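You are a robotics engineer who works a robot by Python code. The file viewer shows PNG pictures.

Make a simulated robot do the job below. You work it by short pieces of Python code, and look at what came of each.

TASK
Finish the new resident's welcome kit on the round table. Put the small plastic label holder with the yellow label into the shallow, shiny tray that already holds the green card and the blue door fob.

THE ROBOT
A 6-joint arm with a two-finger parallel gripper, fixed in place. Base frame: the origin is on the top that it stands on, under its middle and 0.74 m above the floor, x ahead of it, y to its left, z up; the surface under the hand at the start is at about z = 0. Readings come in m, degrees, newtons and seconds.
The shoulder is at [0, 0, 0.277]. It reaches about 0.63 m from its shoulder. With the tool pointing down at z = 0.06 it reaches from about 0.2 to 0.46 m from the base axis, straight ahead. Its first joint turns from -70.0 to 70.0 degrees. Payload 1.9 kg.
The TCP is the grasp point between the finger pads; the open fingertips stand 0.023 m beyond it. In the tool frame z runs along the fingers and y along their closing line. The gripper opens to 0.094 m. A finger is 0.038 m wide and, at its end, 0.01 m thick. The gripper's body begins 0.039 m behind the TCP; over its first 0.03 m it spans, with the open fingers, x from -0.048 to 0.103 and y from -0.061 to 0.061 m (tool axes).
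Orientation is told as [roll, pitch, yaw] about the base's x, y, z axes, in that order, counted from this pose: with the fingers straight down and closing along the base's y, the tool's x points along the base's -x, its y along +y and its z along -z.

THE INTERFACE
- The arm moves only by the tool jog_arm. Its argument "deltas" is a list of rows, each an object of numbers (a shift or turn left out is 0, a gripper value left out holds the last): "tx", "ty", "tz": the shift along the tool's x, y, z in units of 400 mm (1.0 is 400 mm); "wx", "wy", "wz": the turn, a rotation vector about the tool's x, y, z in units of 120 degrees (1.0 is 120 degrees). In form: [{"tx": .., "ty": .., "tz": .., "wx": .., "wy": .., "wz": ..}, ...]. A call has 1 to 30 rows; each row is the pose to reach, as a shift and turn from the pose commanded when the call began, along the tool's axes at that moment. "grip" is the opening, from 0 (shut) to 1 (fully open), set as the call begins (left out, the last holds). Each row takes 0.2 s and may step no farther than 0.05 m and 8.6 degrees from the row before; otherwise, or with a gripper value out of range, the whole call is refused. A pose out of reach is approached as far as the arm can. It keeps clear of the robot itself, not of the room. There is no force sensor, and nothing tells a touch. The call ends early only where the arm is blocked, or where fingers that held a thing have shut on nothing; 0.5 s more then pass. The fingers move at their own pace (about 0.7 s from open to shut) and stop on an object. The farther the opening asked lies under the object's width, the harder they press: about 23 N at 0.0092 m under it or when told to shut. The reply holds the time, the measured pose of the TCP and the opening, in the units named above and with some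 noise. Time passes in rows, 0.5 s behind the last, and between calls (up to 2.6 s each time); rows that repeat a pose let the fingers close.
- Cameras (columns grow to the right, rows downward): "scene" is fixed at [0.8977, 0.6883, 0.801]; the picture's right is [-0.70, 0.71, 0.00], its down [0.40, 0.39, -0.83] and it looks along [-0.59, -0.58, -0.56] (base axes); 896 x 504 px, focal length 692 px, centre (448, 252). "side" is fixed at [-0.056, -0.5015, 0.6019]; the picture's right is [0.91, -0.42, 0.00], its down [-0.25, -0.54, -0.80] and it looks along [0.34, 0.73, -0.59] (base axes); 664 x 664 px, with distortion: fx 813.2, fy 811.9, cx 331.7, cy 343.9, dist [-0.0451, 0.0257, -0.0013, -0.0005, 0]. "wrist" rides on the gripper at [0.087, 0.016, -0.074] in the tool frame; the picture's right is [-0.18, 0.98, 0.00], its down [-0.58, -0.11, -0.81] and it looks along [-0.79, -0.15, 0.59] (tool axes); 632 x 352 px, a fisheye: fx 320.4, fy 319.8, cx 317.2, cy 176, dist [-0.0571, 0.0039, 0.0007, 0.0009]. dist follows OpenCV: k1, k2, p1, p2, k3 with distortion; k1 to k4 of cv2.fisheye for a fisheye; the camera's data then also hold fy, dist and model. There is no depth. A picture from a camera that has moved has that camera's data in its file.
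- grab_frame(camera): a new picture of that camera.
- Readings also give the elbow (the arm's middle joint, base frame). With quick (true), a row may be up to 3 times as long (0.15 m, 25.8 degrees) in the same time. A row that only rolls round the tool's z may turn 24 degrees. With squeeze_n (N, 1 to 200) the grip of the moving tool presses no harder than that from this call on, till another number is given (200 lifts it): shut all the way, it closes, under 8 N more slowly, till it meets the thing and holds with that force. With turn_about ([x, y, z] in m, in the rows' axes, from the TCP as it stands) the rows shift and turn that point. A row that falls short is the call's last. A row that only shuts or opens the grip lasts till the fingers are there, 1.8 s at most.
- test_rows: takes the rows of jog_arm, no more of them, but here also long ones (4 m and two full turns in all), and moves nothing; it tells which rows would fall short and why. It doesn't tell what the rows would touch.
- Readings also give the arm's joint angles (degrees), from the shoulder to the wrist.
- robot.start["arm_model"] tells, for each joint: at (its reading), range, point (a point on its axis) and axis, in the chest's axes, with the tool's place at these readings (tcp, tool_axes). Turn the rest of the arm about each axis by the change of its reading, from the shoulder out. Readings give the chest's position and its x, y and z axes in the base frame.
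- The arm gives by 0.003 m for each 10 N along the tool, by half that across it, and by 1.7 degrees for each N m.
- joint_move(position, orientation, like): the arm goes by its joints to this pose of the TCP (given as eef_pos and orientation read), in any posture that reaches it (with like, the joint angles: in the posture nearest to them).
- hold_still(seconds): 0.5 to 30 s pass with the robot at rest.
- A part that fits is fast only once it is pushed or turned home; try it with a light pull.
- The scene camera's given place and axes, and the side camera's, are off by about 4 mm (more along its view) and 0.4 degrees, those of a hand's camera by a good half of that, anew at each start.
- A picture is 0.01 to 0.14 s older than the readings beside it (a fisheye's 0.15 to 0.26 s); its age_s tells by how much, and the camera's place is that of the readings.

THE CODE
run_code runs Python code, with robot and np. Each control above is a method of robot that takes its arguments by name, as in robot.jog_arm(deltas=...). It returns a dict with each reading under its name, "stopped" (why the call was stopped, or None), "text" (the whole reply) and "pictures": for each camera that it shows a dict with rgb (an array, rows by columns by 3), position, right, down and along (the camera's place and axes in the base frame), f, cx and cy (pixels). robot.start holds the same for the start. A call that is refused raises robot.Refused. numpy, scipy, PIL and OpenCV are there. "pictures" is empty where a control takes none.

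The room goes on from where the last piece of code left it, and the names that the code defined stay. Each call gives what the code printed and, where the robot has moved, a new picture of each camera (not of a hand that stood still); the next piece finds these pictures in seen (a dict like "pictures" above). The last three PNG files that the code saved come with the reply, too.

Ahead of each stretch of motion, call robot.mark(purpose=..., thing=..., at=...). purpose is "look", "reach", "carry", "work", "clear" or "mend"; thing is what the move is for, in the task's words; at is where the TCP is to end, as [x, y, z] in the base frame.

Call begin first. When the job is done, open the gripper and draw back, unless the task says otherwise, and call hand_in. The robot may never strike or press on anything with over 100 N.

Request:
begin()

```text
The code runs in /workdir/runs/start0.
time: 0.0
eef_pos: [0.3232, -0.0475, 0.269]
orientation: [0.0, 0.0, -0.1]
width: 0.0941
joint angles: [8.3, 25.7, 0.0, 88.9, -21.8, 77.2, -30.0]
elbow: [0.1342, -0.018, 0.4981]
chest position: [0.0005, 0.0005, 0.2768]
chest axes: [[1.0, -0.0002, 0.0], [0.0002, 1.0, 0.0], [0.0, 0.0, 1.0]]
at 0 s; pictures: scene, wrist, side
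```

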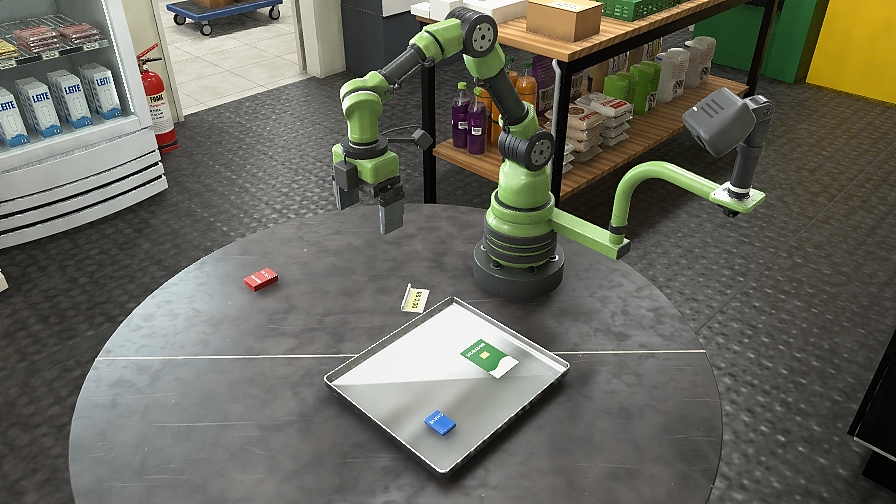

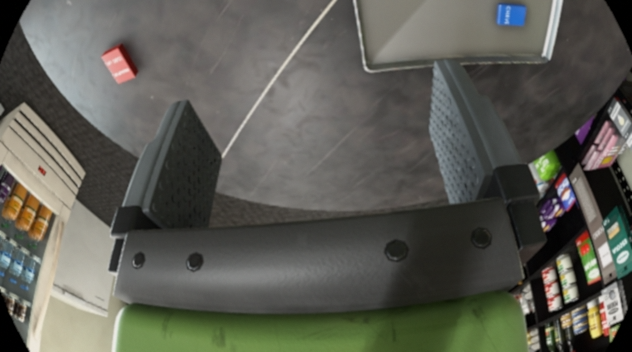

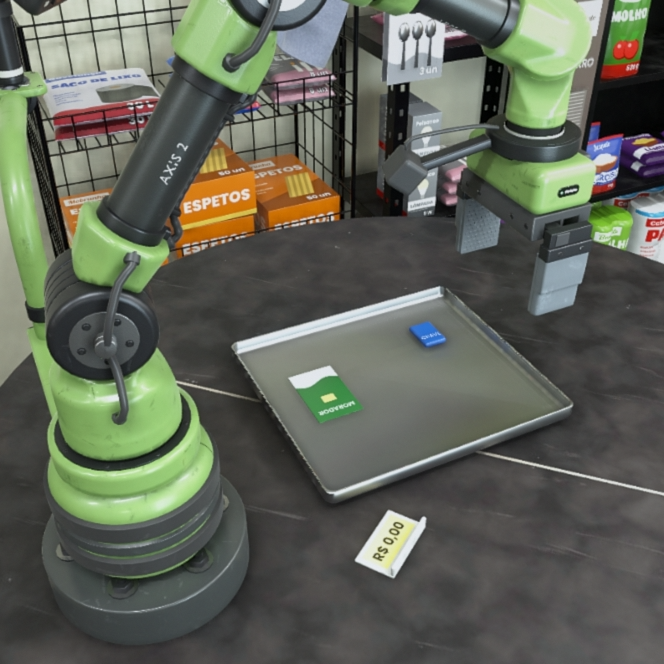

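```python
import numpy as np, cv2
from PIL import Image
st=robot.start
print({k:v for k,v in st.items() if k not in('pictures',)})
P=st['pictures']
for k,p in P.items():
    print(k,{a:b for a,b in p.items() if a!='rgb'})
def crop(p,box,s,name):
    im=Image.fromarray(p['rgb']).crop(box); im=im.resize((im.width*s,im.height*s),Image.BICUBIC); im.save(name)
crop(P['side'],(340,495,440,595),10,'a.png')
crop(P['scene'],(385,270,445,330),16,'b.png')
```

```text
{'stopped': None, 'text': 'time: 0.0\neef_pos: [0.3232, -0.0475, 0.269]\norientation: [0.0, 0.0, -0.1]\nwidth: 0.0941\njoint angles: [8.3, 25.7, 0.0, 88.9, -21.8, 77.2, -30.0]\nelbow: [0.1342, -0.018, 0.4981]\nchest position: [0.0005, 0.0005, 0.2768]\nchest axes: [[1.0, -0.0002, 0.0], [0.0002, 1.0, 0.0], [0.0, 0.0, 1.0]]', 'time': 0.0, 'eef_pos': [0.3232, -0.0475, 0.269], 'orientation': [0.0, 0.0, -0.1], 'width': 0.0941, 'joint angles': [8.3, 25.7, 0.0, 88.9, -21.8, 77.2, -30.0], 'elbow': [0.1342, -0.018, 0.4981], 'chest position': [0.0005, 0.0005, 0.2768], 'chest axes': [[1.0, -0.0002, 0.0], [0.0002, 1.0, 0.0], [0.0, 0.0, 1.0]], 'arm_model': {'at': [8.34, 25.65, 0.0, 88.91, -21.81, 77.23, -29.97], 'range': [[-68.0, 68.0], [-84.0, 118.0], [0.0, 0.0], [2.0, 147.0], [-164.0, 164.0], [-164.0, 164.0], [-172.0, 172.0]], 'point': [[0.0, 0.0, -0.107], [0.0, 0.0, 0.0], [0.0331, -0.0049, 0.0697], [0.132, -0.0193, 0.2217], [0.2003, -0.0294, 0.2169], [0.3242, -0.0475, 0.1597], [0.3242, -0.0475, 0.0997]], 'axis': [[0.0, 0.0, -1.0], [0.145, 0.9894, 0.0], [0.0, 0.0, 0.0], [0.145, 0.9894, 0.0], [0.8999, -0.1319, -0.4157], [0.4343, 0.7489, -0.5006], [0.0, -0.0006, -1.0]], 'slides': [False, False, False, False, False, False, False], 'tcp': [0.3242, -0.0476, -0.0073], 'tool_axes': [[-1.0, 0.0022, 0.0], [0.0022, 1.0, -0.0006], [0.0, -0.0006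, -1.0]]}}
scene {'position': array([0.8977, 0.6883, 0.801 ]), 'right': array([-0.7029,  0.7113,  0.    ]), 'down': array([ 0.3974,  0.3927, -0.8293]), 'along': array([-0.5899, -0.583 , -0.5587]), 'f': 692.4, 'cx': 448.0, 'cy': 252.0, 'age_s': 0.053}
wrist {'position': array([ 0.2366, -0.0306,  0.344 ]), 'right': array([ 1.867e-01,  9.825e-01, -4.000e-04]), 'down': array([ 0.5808, -0.1101,  0.8066]), 'along': array([ 0.7923, -0.1509, -0.5912]), 'f': 320.4, 'cx': 317.2, 'cy': 176.0, 'fy': 319.8, 'dist': array([-0.0571,  0.0039,  0.0007,  0.0009]), 'model': 'fisheye', 'age_s': 0.198}
side {'position': array([-0.056 , -0.5015,  0.6019]), 'right': array([ 0.9054, -0.4245,  0.    ]), 'down': array([-0.2519, -0.5372, -0.8049]), 'along': array([ 0.3417,  0.7288, -0.5934]), 'f': 813.2, 'cx': 331.7, 'cy': 343.9, 'fy': 811.9, 'dist': array([-0.0451,  0.0257, -0.0013, -0.0005,  0.    ]), 'model': 'radial', 'age_s': 0.091}
at 0 s; pictures: a.png, b.png
```

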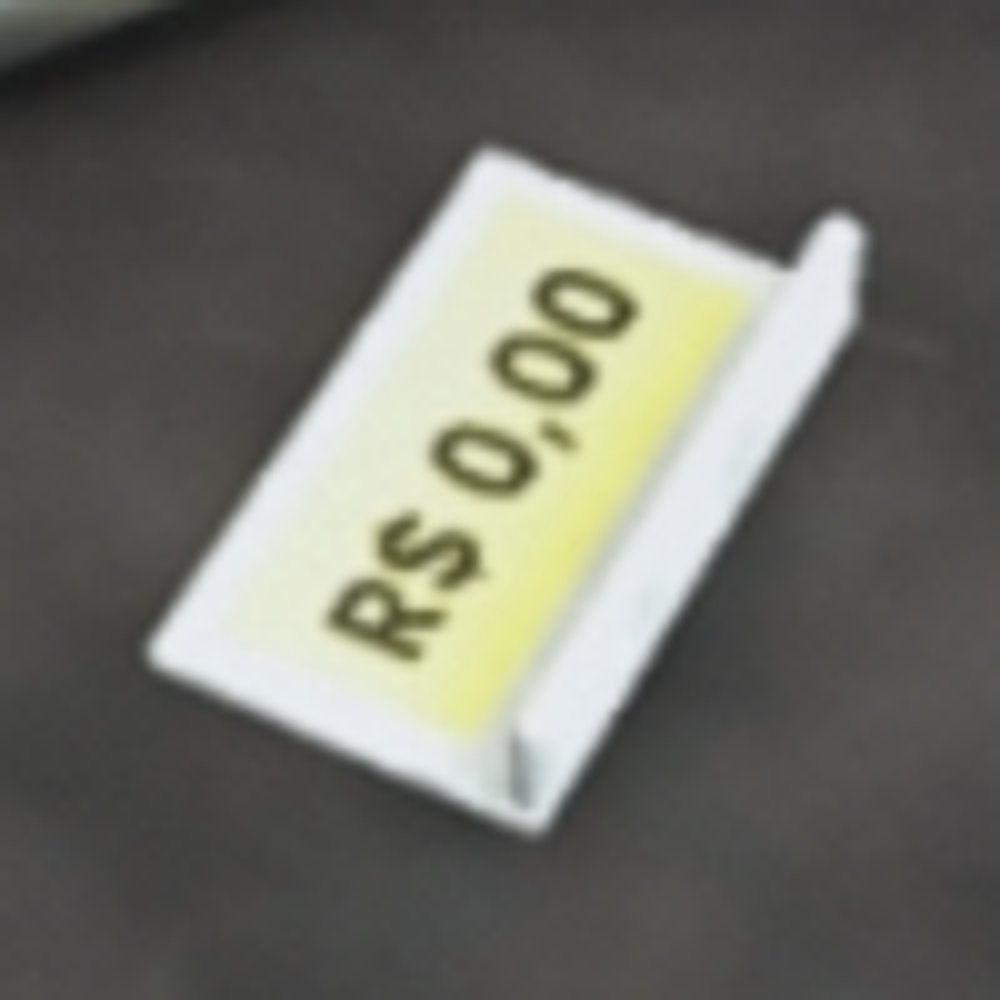

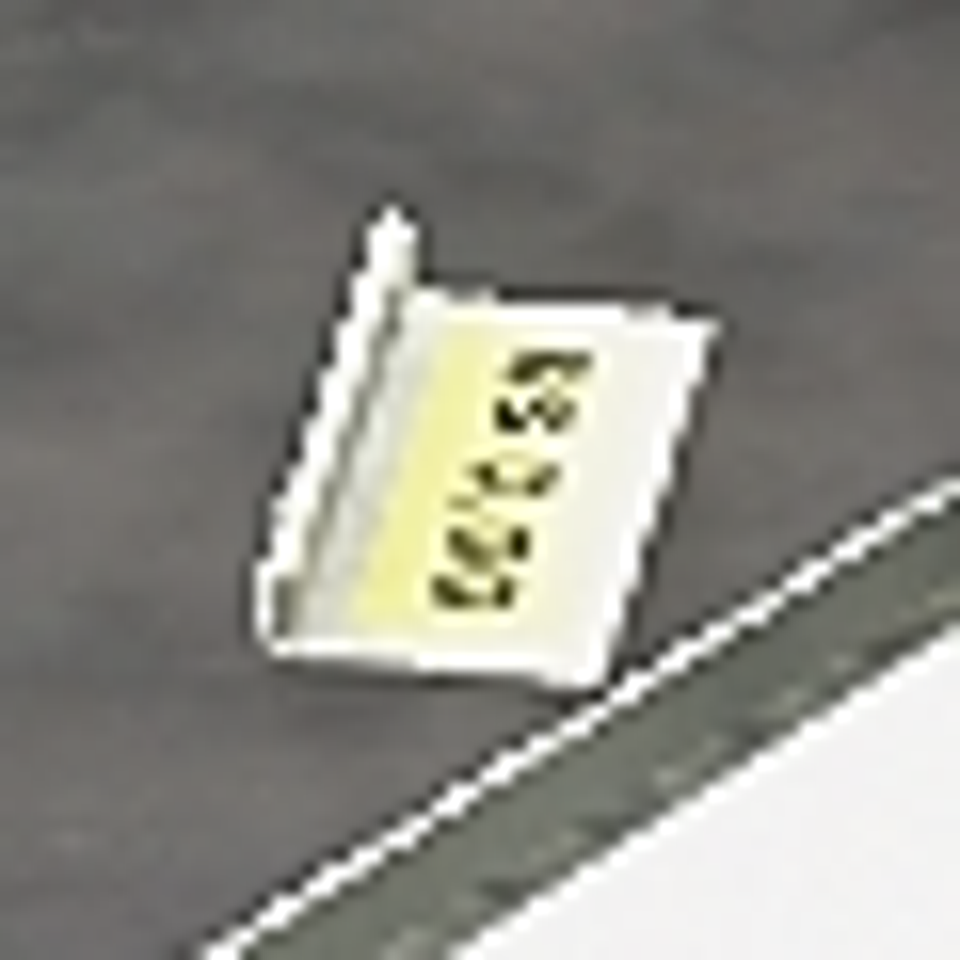

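```python
def ray(p,uv):
    uv=np.array(uv,float).reshape(1,1,2)
    K=np.array([[p['f'],0,p['cx']],[0,p.get('fy',p['f']),p['cy']],[0,0,1]])
    m=p.get('model')
    if m=='fisheye': n=cv2.fisheye.undistortPoints(uv,K,np.array(p['dist']))[0,0]
    elif m=='radial': n=cv2.undistortPoints(uv,K,np.array(p['dist']))[0,0]
    else: n=np.array([(uv[0,0,0]-p['cx'])/p['f'],(uv[0,0,1]-p['cy'])/p['f']])
    d=n[0]*np.array(p['right'])+n[1]*np.array(p['down'])+np.array(p['along'])
    return np.array(p['position']),d/np.linalg.norm(d)
def onz(p,uv,z=0):
    o,d=ray(p,uv); return o+d*(z-o[2])/d[2]
def tri(*obs):
    A=np.zeros((3,3));b=np.zeros(3);rs=[]
    for p,uv in obs:
        o,d=ray(p,uv);M=np.eye(3)-np.outer(d,d);A+=M;b+=M@o;rs.append((o,M))
    x=np.linalg.solve(A,b)
    return x,[round(float(np.linalg.norm(M@(x-o))),4) for o,M in rs]
def proj(p,X):
    X=np.atleast_2d(X)-np.array(p['position'])
    c=np.stack([X@p['right'],X@p['down'],X@p['along']],1)
    K=np.array([[p['f'],0,p['cx']],[0,p.get('fy',p['f']),p['cy']],[0,0,1]])
    m=p.get('model')
    if m=='fisheye': return cv2.fisheye.projectPoints(c.reshape(-1,1,3),np.zeros(3),np.zeros(3),K,np.array(p['dist']))[0].reshape(-1,2)
    return cv2.projectPoints(c,np.zeros(3),np.zeros(3),K,np.array(p['dist']) if m else None)[0].reshape(-1,2)
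np.set_printoptions(precision=4,suppress=True)
sd=lambda x,y:(340+x/10-.5,495+y/10-.5)
sc=lambda x,y:(385+x/16-.5,270+y/16-.5)
pairs={'free far':(sd(487,143),sc(603,688)),'free near':(sd(143,657),sc(720,318)),'lip base near':(sd(540,838),sc(385,290)),'lip base far':(sd(860,318),sc(265,655)),'lip top far':(sd(848,215),sc(265,570)),'lip top near':(sd(530,730),sc(395,205))}
for k,(a,b) in pairs.items():
    print(k,tri((P['side'],a),(P['scene'],b)),onz(P['side'],a),onz(P['scene'],b))
for k,(a,b) in {'t1':((331,496),(453,297)),'t2':((573,404),(325,378)),'t3':((443,288),(443,473)),'t4':((233,346),(570,366)),'fob':((428,333),(440,421)),'card':((326,393),(489,357))}.items():
    print(k,tri((P['side'],a),(P['scene'],b)))
print(onz(P['scene'],(261,280),0.005))
```

```text
free far (array([ 0.226 , -0.0373,  0.0029]), [0.0033, 0.0033]) [ 0.2249 -0.0328  0.    ] [ 0.2264 -0.0417  0.    ]
free near (array([ 0.1678, -0.0787,  0.0026]), [0.003, 0.003]) [ 0.1666 -0.0747  0.    ] [ 0.1681 -0.0826  0.    ]
lip base near (array([ 0.1915, -0.1116,  0.002 ]), [0.0033, 0.0033]) [ 0.1898 -0.1081  0.    ] [ 0.1925 -0.1153  0.    ]
lip base far (array([ 0.2483, -0.0707,  0.0014]), [0.003, 0.003]) [ 0.2467 -0.0677  0.    ] [ 0.2496 -0.0737 -0.    ]
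lip top far (array([ 0.2477, -0.0692,  0.0145]), [0.0038, 0.0038]) [ 0.2522 -0.0559  0.    ] [ 0.239  -0.0854  0.    ]
lip top near (array([ 0.1909, -0.1097,  0.0153]), [0.0033, 0.0033]) [ 0.1948 -0.0972  0.    ] [ 0.18   -0.1271  0.    ]
t1 (array([ 0.1733, -0.0133,  0.0224]), [0.0011, 0.0011])
t2 (array([ 0.4678, -0.0069,  0.0262]), [0.0016, 0.0016])
t3 (array([0.4638, 0.2542, 0.0256]), [0.0032, 0.0032])
t4 (array([0.17  , 0.2503, 0.0245]), [0.0032, 0.0032])
fob (array([0.3978, 0.1814, 0.0199]), [0.0028, 0.0028])
card (array([0.2386, 0.1362, 0.0144]), [0.0026, 0.0026])
[ 0.3816 -0.3321  0.005 ]
at 0 s; pictures: none, as the robot has not moved
```

```python
def avg(cam,n=6):
    fr=[robot.grab_frame(camera=cam)['pictures'][cam] for _ in range(n)]
    p=dict(fr[-1]); p['rgb']=np.mean([f['rgb'] for f in fr],0).round().astype(np.uint8)
    for k in('position','right','down','along'): p[k]=np.mean([f[k] for f in fr],0)
    return p
S=avg('side');C=avg('scene')
crop(S,(270,300,470,440),6,'a.png')
crop(C,(410,325,530,445),9,'b.png')
im=S['rgb'][495:595,340:440].astype(float)/255
im=(im**3*255).astype(np.uint8)
Image.fromarray(im).resize((1000,1000),Image.LANCZOS).save('c.png')
```

```text
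at 0 s; pictures: a.png, b.png, c.png
```

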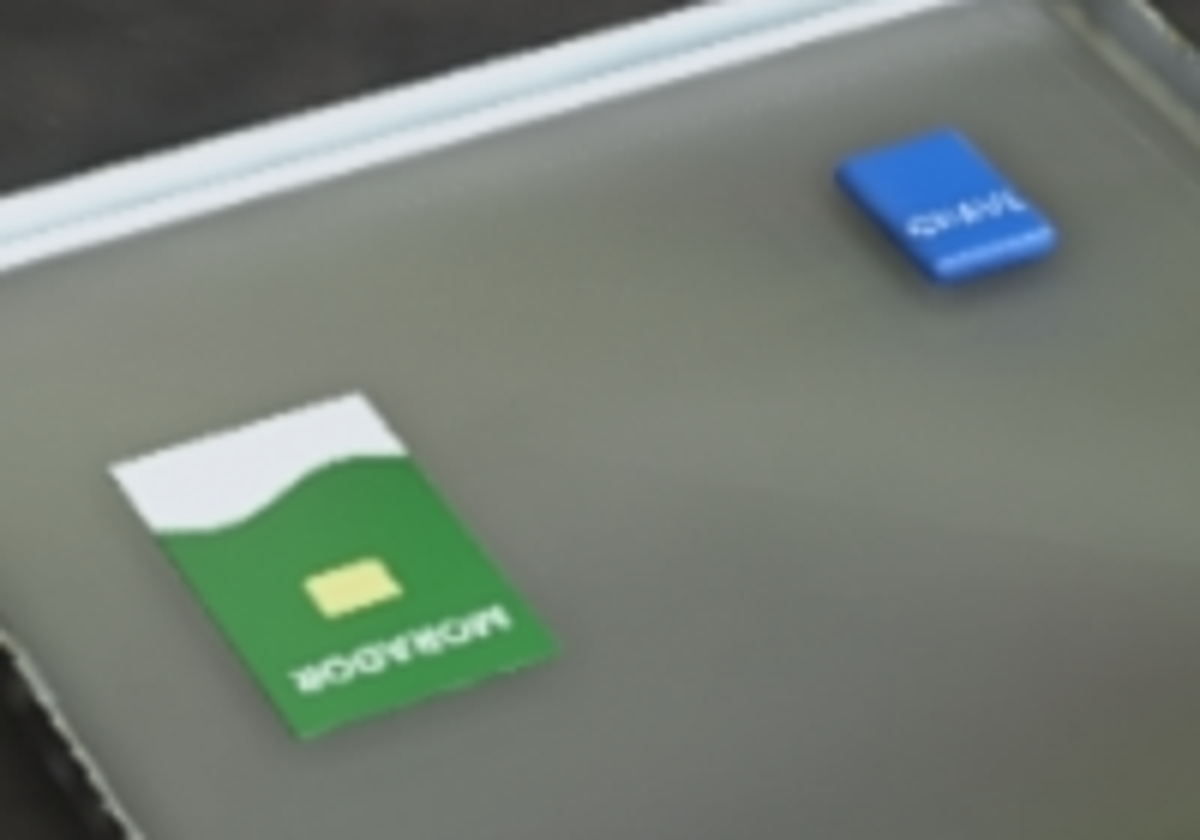

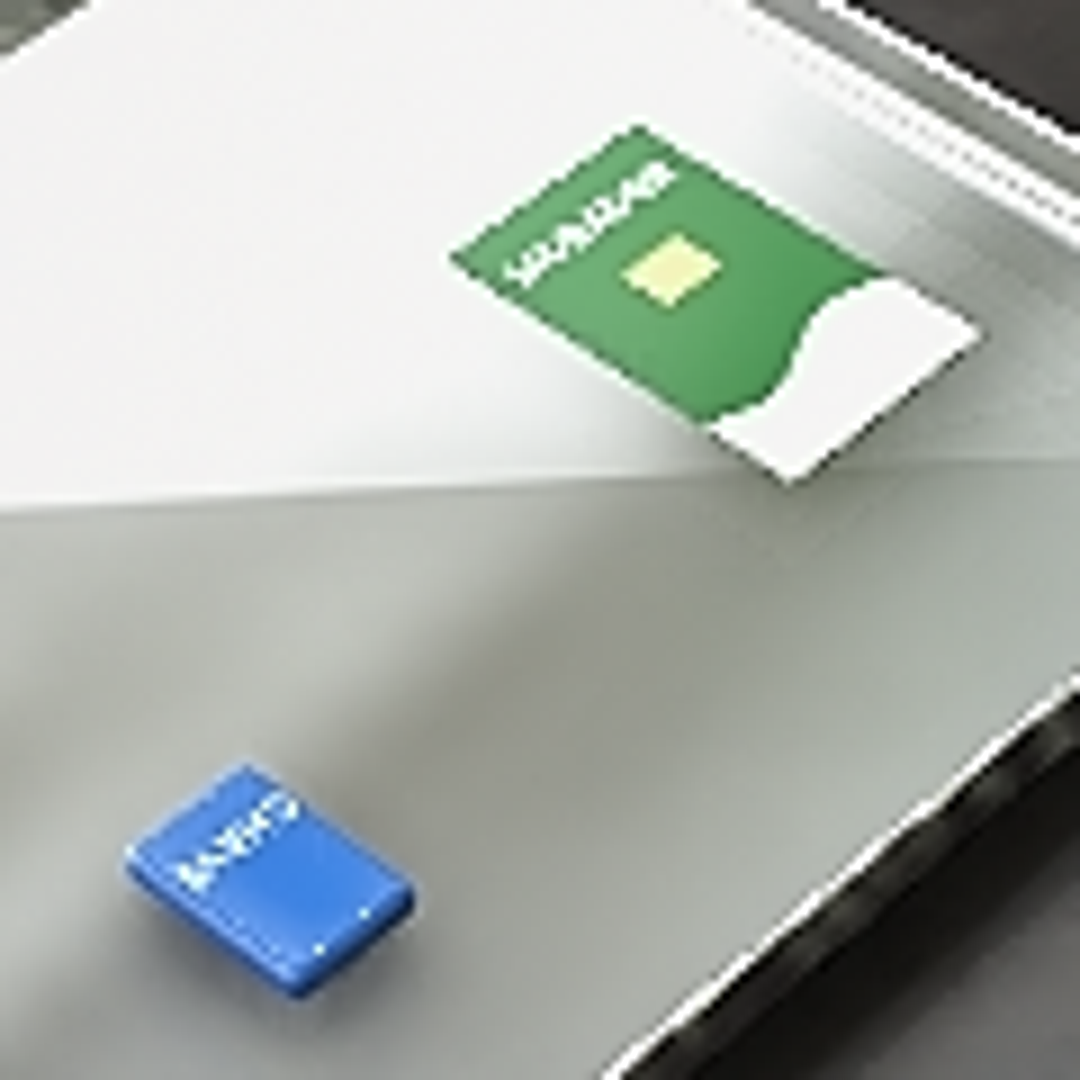

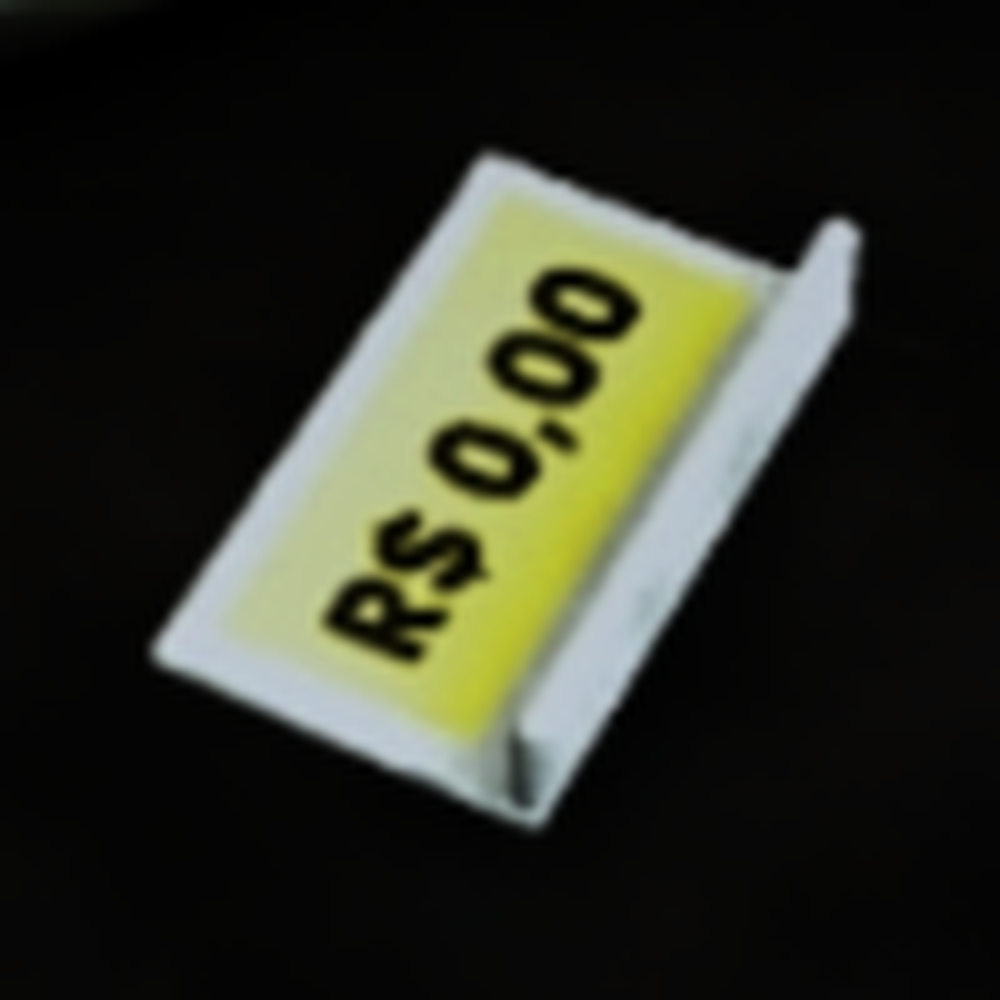

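```python
from scipy.spatial.transform import Rotation as Rot, Slerp
sd2=lambda x,y:(270+x/6-.5,300+y/6-.5)
sc2=lambda x,y:(410+x/9-.5,325+y/9-.5)
cardp={'c1':(sd2(107,467),sc2(983,331)),'c2':(sd2(359,391),sc2(790,486)),'c3':(sd2(561,652),sc2(446,258)),'c4':(sd2(300,741),sc2(638,123)),'chip':(sd2(352,588),sc2(671,270))}
for k,(a,b) in cardp.items(): print(k,tri((S,a),(C,b)))
R0=np.diag([-1.,1,-1])
def Rof(o): return Rot.from_euler('xyz',o,degrees=True).as_matrix()@R0
cmd={'p':np.array(st['eef_pos']),'R':Rof(st['orientation'])}
def rows(poses):
    out=[]
    for p,R in poses:
        t=cmd['R'].T@(np.array(p)-cmd['p'])/0.4
        w=Rot.from_matrix(cmd['R'].T@R).as_rotvec(degrees=True)/120
        out.append(dict(zip(('tx','ty','tz','wx','wy','wz'),map(float,[*t,*w]))))
    return out
Rg=Rof([0,0,35.5])
r=robot.test_rows(deltas=rows([([0.219,-0.09,0.09],Rg),([0.219,-0.09,0.028],Rg),([0.219,-0.09,0.08],Rg),([0.34,0.06,0.08],Rg),([0.34,0.06,0.03],Rg)]))
print(r['text'])
print(proj(S,[[0.3232,-0.0475-0.052,0.246],[0.3232,-0.0475+0.047,0.246]]),proj(C,[[0.3232,-0.0475-0.047,0.246],[0.3232,-0.0475+0.057,0.246]]))
crop(S,(440,180,610,330),6,'a.png')
crop(C,(320,150,420,250),10,'b.png')
```

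```text
c1 (array([0.2107, 0.1786, 0.0149]), [0.004, 0.004])
c2 (array([0.2651, 0.18  , 0.0145]), [0.0044, 0.0044])
c3 (array([0.2656, 0.0948, 0.0141]), [0.0038, 0.0038])
c4 (array([0.2122, 0.0937, 0.0134]), [0.0034, 0.0034])
chip (array([0.2385, 0.1268, 0.0144]), [0.004, 0.004])
every row is in reach
[[552.4835 311.8881]
 [481.9038 254.0888]] [[352.166  204.7372]
 [395.6321 229.062 ]]
at 0 s; pictures: scene, wrist, side, a.png, b.png
```

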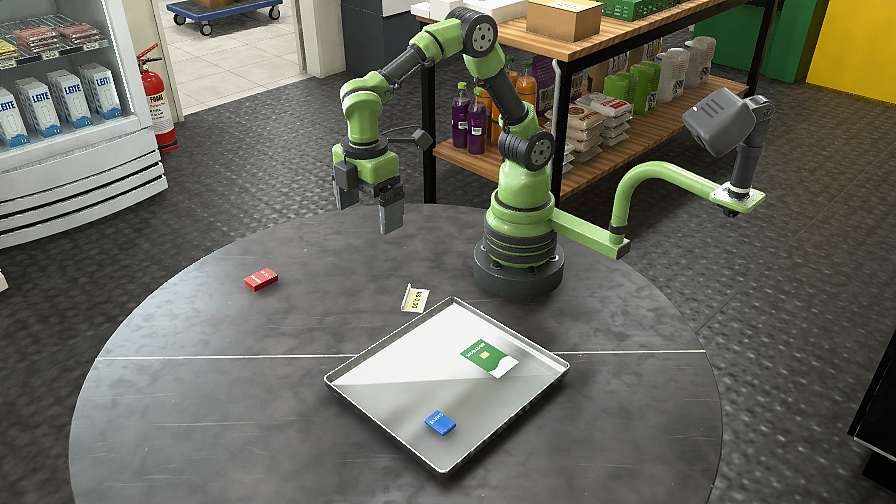

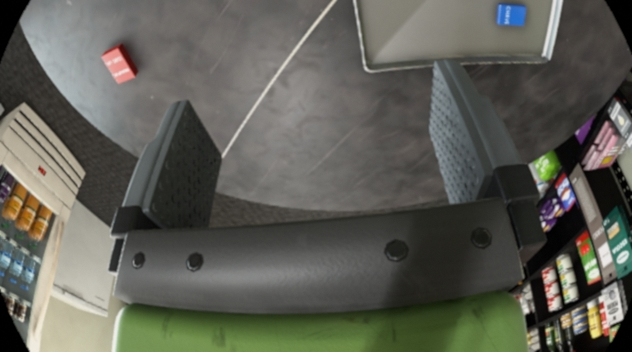

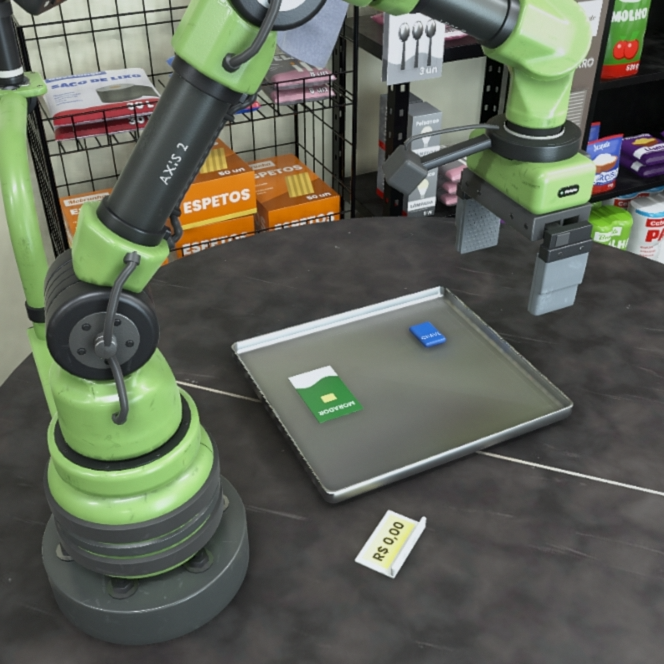

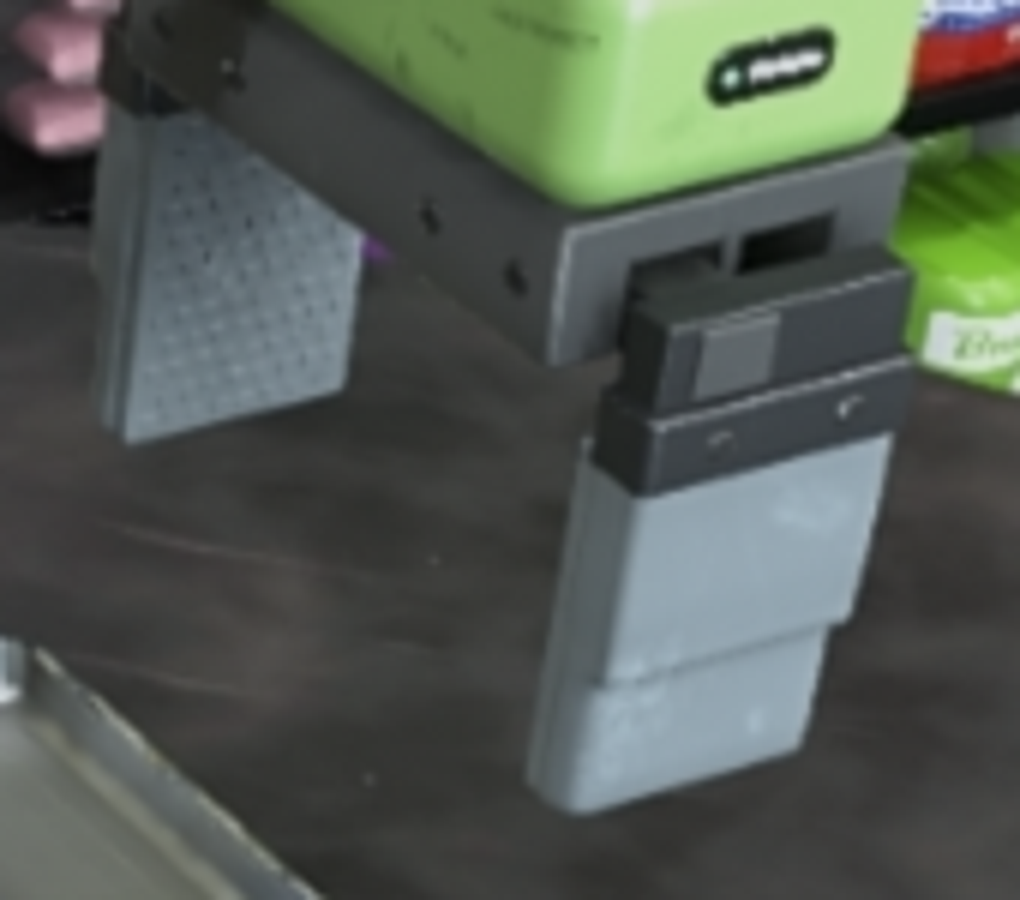

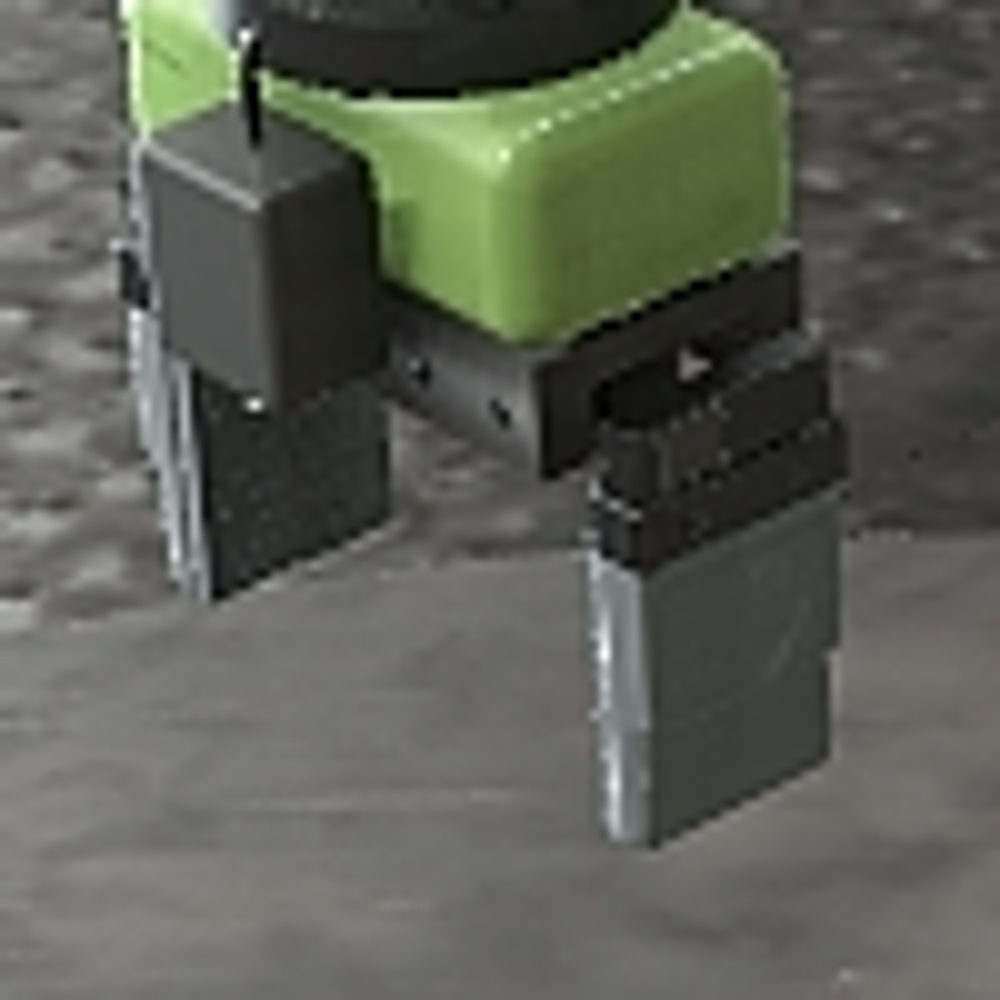

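```python
def bez(ctrl,s):
    c=[np.array(x,float) for x in ctrl]
    while len(c)>1: c=[(1-s)*a+s*b for a,b in zip(c,c[1:])]
    return c[0]
def path(ctrl,R1,n):
    sl=Slerp([0,1],Rot.from_matrix([cmd['R'],R1]));out=[]
    for i in range(1,n+1):
        u=i/n;s=u*u*(3-2*u)
        out.append((bez([cmd['p']]+list(ctrl),s),sl(s).as_matrix()))
    return out
def go(poses,**kw):
    r=robot.jog_arm(deltas=rows(poses),**kw)
    cmd['p']=np.array(poses[-1][0],float);cmd['R']=poses[-1][1]
    print(r['text'],r['stopped']);return r
hov=[0.219,-0.0895,0.06]
robot.mark(purpose='reach',thing='small plastic label holder with the yellow label',at=hov)
r1=go(path([[0.225,-0.087,0.17],hov],Rg,10),grip=0.36)
```

```text
time: 2.5
eef_pos: [0.2169, -0.0889, 0.0614]
orientation: [0.2, 0.1, 35.4]
width: 0.0337
joint angles: [22.3, 48.2, 0.0, 131.0, 0.0, 1.1, -58.2]
elbow: [0.1934, -0.0789, 0.4315]
joints allow a turn about the tool's z of: [330.0, -230.0]
chest position: [0.0005, 0.0005, 0.2768]
chest axes: [[1.0, 0.0, 0.0], [0.0, 1.0, 0.0], [0.0, 0.0, 1.0]] None
at 2 s; pictures: scene, wrist, side
```

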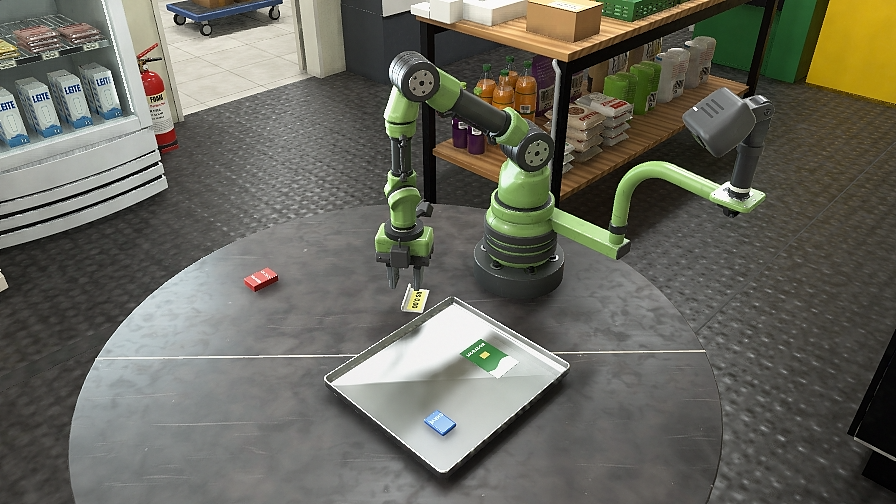

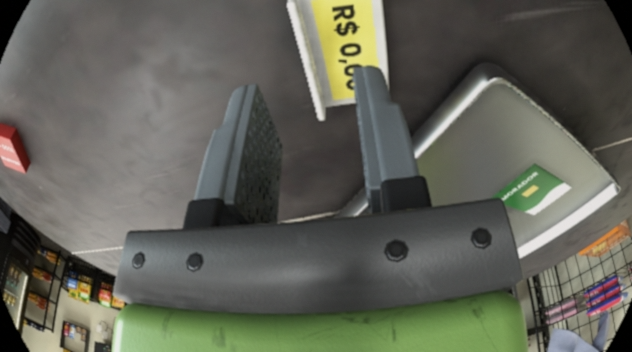

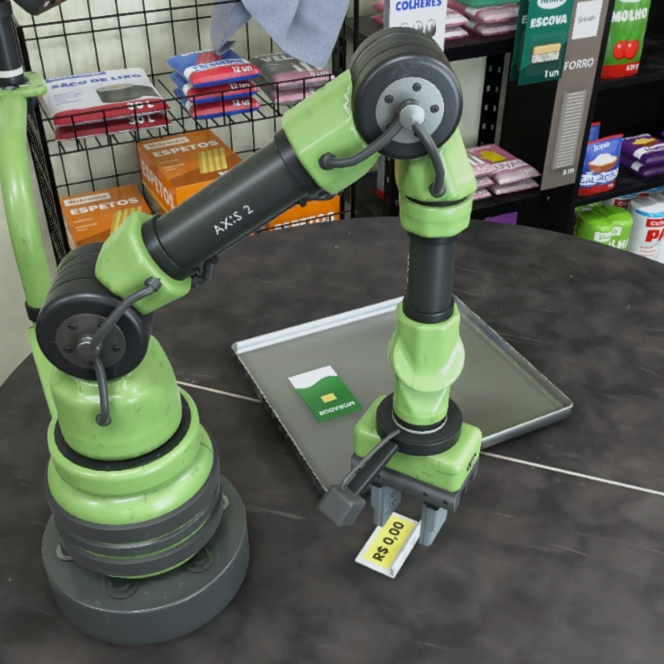

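```python
W=avg('wrist');S1=avg('side');C1=avg('scene')
rs=[robot.grab_frame(camera='wrist') for _ in range(5)]
print(rs[-1]['text']);print([r.get('eef_pos') for r in rs])
print({k:v for k,v in W.items() if k!='rgb'})
crop(W,(210,0,420,150),6,'a.png')
crop(S1,(340,470,460,590),8,'b.png')
crop(C1,(370,250,450,330),12,'c.png')
```

```text
taken
[None, None, None, None, None]
{'position': array([ 0.1379, -0.1261,  0.1343]), 'right': array([-0.4192,  0.9079,  0.0034]), 'down': array([0.5392, 0.2459, 0.8055]), 'along': array([ 0.7305,  0.3394, -0.5926]), 'f': 320.4, 'cx': 317.2, 'cy': 176.0, 'fy': 319.8, 'dist': array([-0.0571,  0.0039,  0.0007,  0.0009]), 'model': 'fisheye', 'age_s': 0.207}
at 2 s; pictures: a.png, b.png, c.png
```

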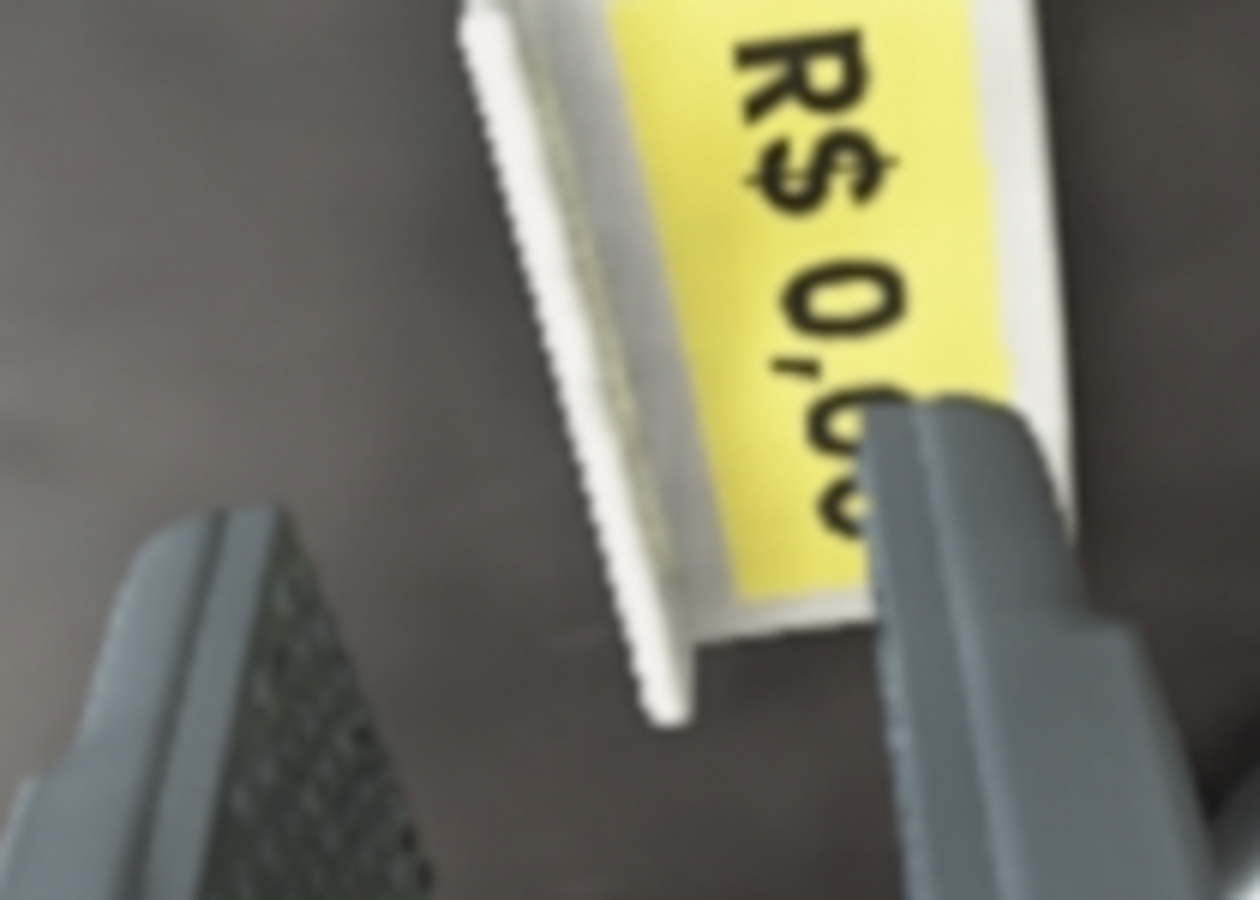

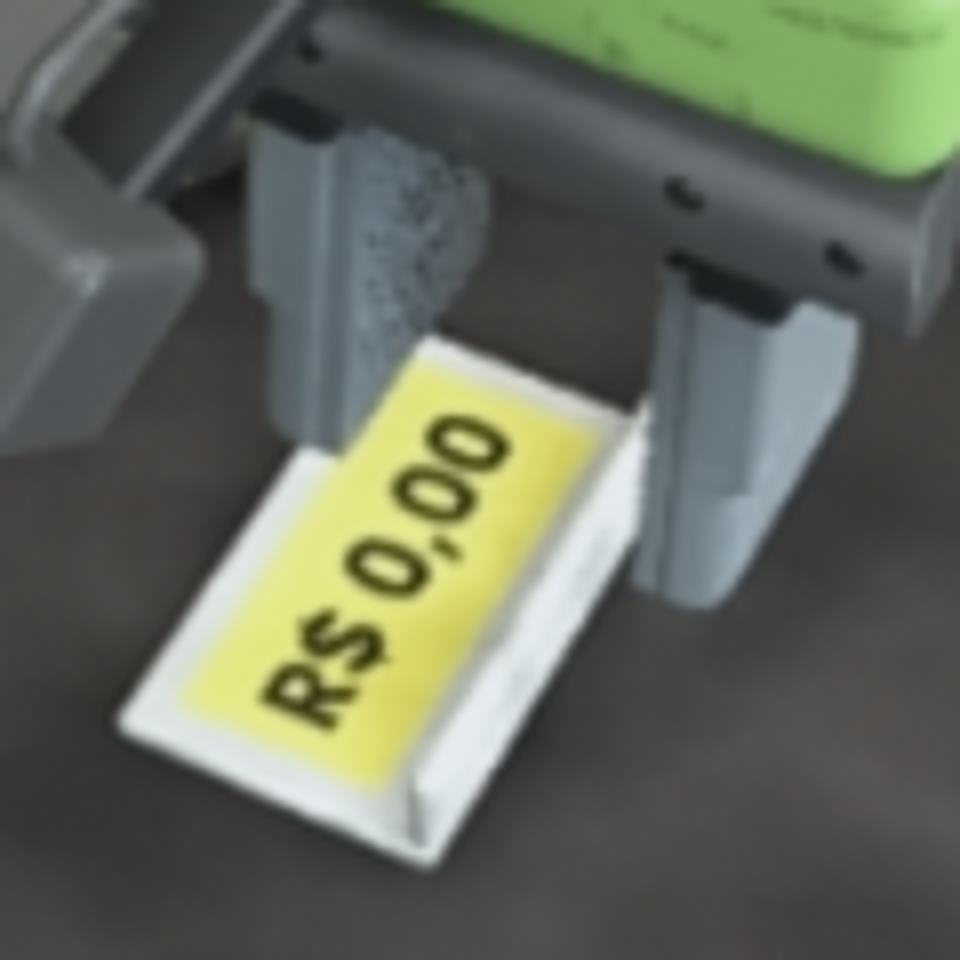

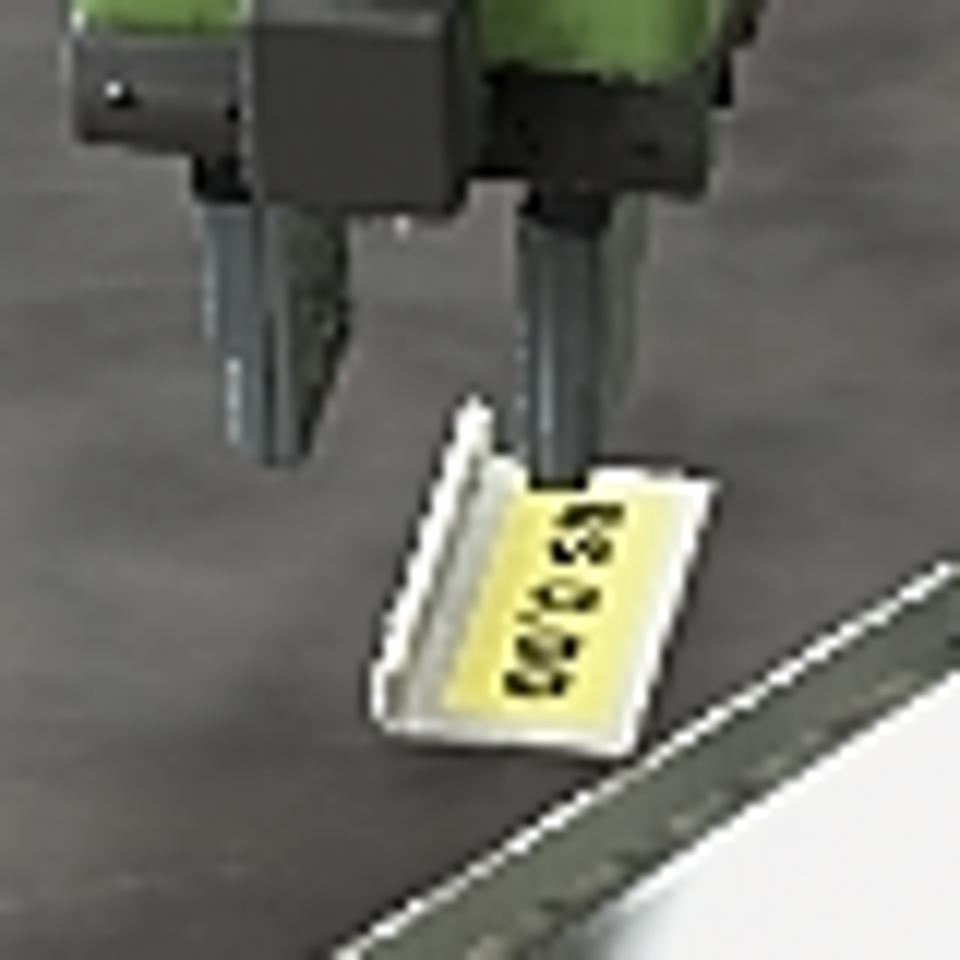

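```python
from scipy.optimize import least_squares
w_=lambda x,y:(210+x/6-.5,y/6-.5)
s1=lambda x,y:(340+x/8-.5,470+y/8-.5)
c1=lambda x,y:(370+x/12-.5,250+y/12-.5)
s0=lambda x,y:(440+x/6-.5,180+y/6-.5)
c0=lambda x,y:(320+x/10-.5,150+y/10-.5)
R1=Rof([0.1,0.1,35.45]);T1=W['position']-R1@np.array([0.087,0.016,-0.074]);print(T1)
T0=np.array([0.3237,-0.0475,0.2695]);Rs=Rof([0,0,-0.1])
def adj(p,d):
    q=dict(p);A=np.stack([p['right'],p['down'],p['along']],1)
    q['position']=p['position']+A@d[:3];B=A@Rot.from_rotvec(d[3:]).as_matrix()
    q['right'],q['down'],q['along']=B.T;return q
def res(v,show=False):
    s,c,w=adj(S,v[:6]),adj(C,v[6:12]),adj(W,v[12:18])
    x,y,a,L,Wd,t,h,cx,cy,ca,cz,fw=v[18:]
    u=np.array([np.cos(a),np.sin(a),0]);n=np.array([-u[1],u[0],0])
    H=lambda i,j,z:np.array([x,y,z])+u*i*L/2+n*j
    cu=np.array([np.cos(ca),np.sin(ca),0]);cn=np.array([-cu[1],cu[0],0])
    K=lambda i,j:np.array([cx,cy,cz])+cu*i*.027+cn*j*.0428
    F1=lambda i,j:T1+R1@np.array([i*fw,j*0.0169,0.023])
    F0=lambda i,j:T0+Rs@np.array([i*fw,j*0.047,0.023])
    ob=[(s,H(1,Wd,t),sd(487,147)),(s,H(-1,Wd,t/2),sd(146,657)),(s,H(-1,-.0012,0),sd(540,835)),(s,H(1,-.0012,0),sd(857,318)),(s,H(1,0,h),sd(845,218)),(s,H(-1,0,h),sd(528,730)),
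        (c,H(1,Wd,t),sc(603,682)),(c,H(-1,Wd,t),sc(718,320)),(c,H(1,-.0012,t),sc(265,650)),(c,H(1,0,h),sc(268,572)),(c,H(-1,0,h),sc(395,210)),
        (w,H(1,0,h),w_(668,725)),(w,H(-1,0,h),w_(480,14)),(w,H(1,.0012,t),w_(695,642)),
        (w,F1(1,-1),w_(281,502)),(w,F1(1,1),w_(860,408)),
        (s,F1(1,1),s1(340,462)),(s,F1(1,-1),s1(632,586)),(c,F1(-1,-1),c1(300,467)),(c,F1(-1,1),c1(527,488)),
        (s,F0(1,1),s0(126,444)),(s,F0(-1,1),s0(345,389)),(s,F0(1,-1),s0(526,782)),(c,F0(-1,-1),c0(212,603)),(c,F0(1,-1),c0(390,518))]
    for k,ij in zip(('c1','c2','c3','c4'),((-1,1),(1,1),(1,-1),(-1,-1))):
        ob+=[(s,K(*ij),cardp[k][0]),(c,K(*ij),cardp[k][1])]
    e=np.array([proj(p,X)[0]-np.array(uv) for p,X,uv in ob])
    if show: print(e.round(1).tolist())
    sg=np.array([.004,.004,.006,.007,.007,.007]*2+[.002,.002,.003,.004,.004,.004])
    return np.r_[e.ravel()/0.6,v[:18]/sg]
v0=np.r_[np.zeros(18),0.219,-0.09,np.radians(35.5),.07,.039,.002,.014,.238,.137,0,.01,.018]
f=least_squares(res,v0,x_scale=0.001);res(f.x,True)
print(f.x[:18].reshape(3,6));print(f.x[18:],np.degrees(f.x[20]));print(np.sqrt(np.diag(np.linalg.inv(f.jac.T@f.jac)))[18:])
crop(W,(470,140,600,240),8,'a.png')
```

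```text
[ 0.2179 -0.0886  0.0601]
[[-0.9, 1.2], [0.3, -0.4], [-0.3, -0.9], [-0.9, -0.6], [-0.0, 1.1], [0.2, 1.2], [-0.0, -0.3], [-0.5, 0.2], [0.1, -0.4], [0.4, -0.3], [-0.0, 0.5], [0.9, 1.5], [0.3, -0.3], [-1.6, 0.5], [1.2, -0.7], [-0.9, -0.4], [1.7, 0.0], [-0.4, -0.9], [0.2, 0.4], [-0.6, 0.4], [0.9, -0.2], [-0.2, -0.1], [-0.6, -0.4], [0.0, -0.4], [0.2, -0.1], [-0.0, 0.2], [0.1, 0.3], [0.2, 0.0], [0.4, -0.2], [0.5, 0.0], [-0.2, 0.1], [-0.5, -0.2], [-0.2, -0.3]]
[[ 0.0022 -0.0043  0.0004 -0.0113  0.0009  0.0024]
 [ 0.0025 -0.0022 -0.0013 -0.0013  0.0008  0.0023]
 [ 0.0017 -0.002   0.0074 -0.0079 -0.0026  0.0019]]
[ 0.2168 -0.0921  0.6189  0.068   0.0382  0.0001  0.0113  0.2365  0.1346
  0.0126  0.0103  0.0183] 35.46089991664533
[0.0004 0.0003 0.0044 0.0005 0.0004 0.0006 0.0006 0.0008 0.0009 0.0068
 0.0009 0.0003]
at 2 s; pictures: a.png
```

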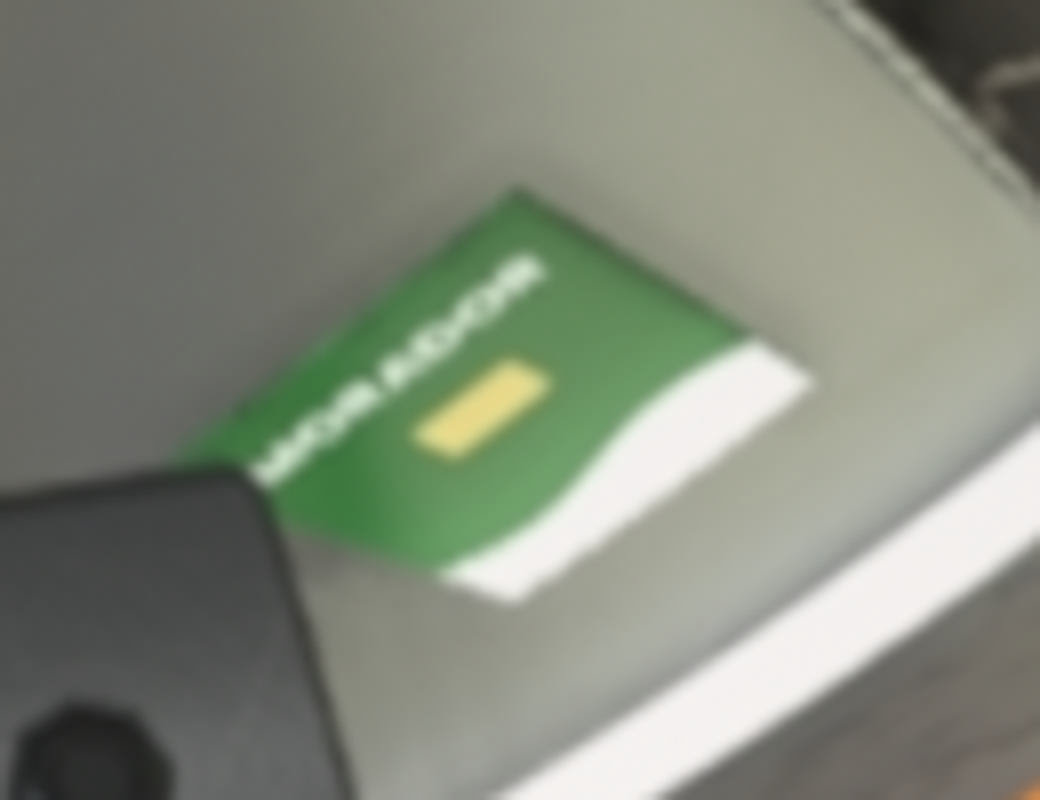

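```python
w2=lambda x,y:(470+x/8-.5,140+y/8-.5)
def res2(v,show=False,off=0.):
    s,c,w=adj(S,v[:6]),adj(C,v[6:12]),adj(W,v[12:18])
    x,y,a,L,Wd,t,h,cx,cy,ca,cz,fw,z0,fl,gap=v[18:]
    u=np.array([np.cos(a),np.sin(a),0]);n=np.array([-u[1],u[0],0])
    H=lambda i,j,z:np.array([x,y,z+z0])+u*i*L/2+n*j
    cu=np.array([np.cos(ca),np.sin(ca),0]);cn=np.array([-cu[1],cu[0],0])
    K=lambda i,j:np.array([cx,cy,cz])+cu*i*.027+cn*j*.0428
    F1=lambda i,j:T1+R1@np.array([i*fw,j*(0.0169+gap),fl])
    F0=lambda i,j:T0+Rs@np.array([i*fw,j*(0.047+gap),fl])
    ob=[(s,H(1,Wd,t),sd(487,147)),(s,H(-1,Wd,t/2),sd(146,657)),(s,H(-1,-.0012,0),sd(540,835)),(s,H(1,-.0012,0),sd(857,318)),(s,H(1,0,h),sd(845,218)),(s,H(-1,0,h),sd(528,730)),
        (c,H(1,Wd,t),sc(603,682)),(c,H(-1,Wd,t),sc(718,320)),(c,H(1,-.0012,t),sc(265,650)),(c,H(1,0,h),sc(268,572)),(c,H(-1,0,h),sc(395,210)),
        (w,H(1,0,h),w_(668,725)),(w,H(-1,0,h),w_(480,14)),(w,H(1,.0012,t),w_(695,642)),
        (w,F1(1,-1),w_(281,502)),(w,F1(1,1),w_(860,408)),
        (s,F1(1,1),s1(340,462)),(s,F1(1,-1),s1(632,586)),(c,F1(-1,-1),c1(300,467)),(c,F1(-1,1),c1(527,488)),
        (s,F0(1,1),s0(126,444)),(s,F0(-1,1),s0(345,389)),(s,F0(1,-1),s0(526,782)),(c,F0(-1,-1),c0(212,603)),(c,F0(1,-1),c0(390,518)),
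        (w,K(-1,1),w2(817,381)),(w,K(1,1),w2(513,606)),(w,K(-1,-1),w2(518,188))]
    for k,ij in zip(('c1','c2','c3','c4'),((-1,1),(1,1),(1,-1),(-1,-1))):
        ob+=[(s,K(*ij),cardp[k][0]),(c,K(*ij),cardp[k][1])]
    e=np.array([proj(p,X)[0]-np.array(uv)-off for p,X,uv in ob])
    if show: print(np.sqrt((e**2).mean()))
    sg=np.array([.004,.004,.006,.007,.007,.007]*2+[.002,.002,.003,.004,.004,.004])
    return np.r_[e.ravel()/0.6,v[:18]/sg,(t-.002)/.001,z0/.003,(fl-.023)/.001,gap/.001]
for off in (0,.5):
    f2=least_squares(res2,np.r_[f.x,0,.023,0],x_scale=0.001,kwargs={'off':off});res2(f2.x,True,off)
    print(f2.x[:18].reshape(3,6));print(dict(zip('x,y,a,L,Wd,t,h,cx,cy,ca,cz,fw,z0,fl,gap'.split(','),f2.x[18:].round(4).tolist())))
```

```text
0.49438762410342546
[[ 0.0014 -0.0034 -0.0027 -0.0104  0.0009  0.0007]
 [ 0.0023 -0.0026 -0.0056 -0.0016  0.0011  0.0013]
 [ 0.0018 -0.0003  0.0025 -0.0052 -0.0014  0.0024]]
{'x': 0.2166, 'y': -0.0921, 'a': 0.6218, 'L': 0.0695, 'Wd': 0.0382, 't': 0.0017, 'h': 0.0128, 'cx': 0.236, 'cy': 0.135, 'ca': 0.0152, 'cz': 0.0095, 'fw': 0.0186, 'z0': -0.0022, 'fl': 0.023, 'gap': 0.0011}
0.4913662185102145
[[ 0.0015 -0.0034 -0.0027 -0.0097  0.0003  0.0007]
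 [ 0.0022 -0.0028 -0.0053 -0.0011  0.0004  0.0011]
 [ 0.0017 -0.0005  0.0027 -0.0047 -0.0022  0.0022]]
{'x': 0.2167, 'y': -0.092, 'a': 0.622, 'L': 0.0695, 'Wd': 0.0382, 't': 0.0017, 'h': 0.0128, 'cx': 0.236, 'cy': 0.135, 'ca': 0.0155, 'cz': 0.0097, 'fw': 0.0186, 'z0': -0.0021, 'fl': 0.0229, 'gap': 0.001}
at 2 s; pictures: none, as the robot has not moved
```

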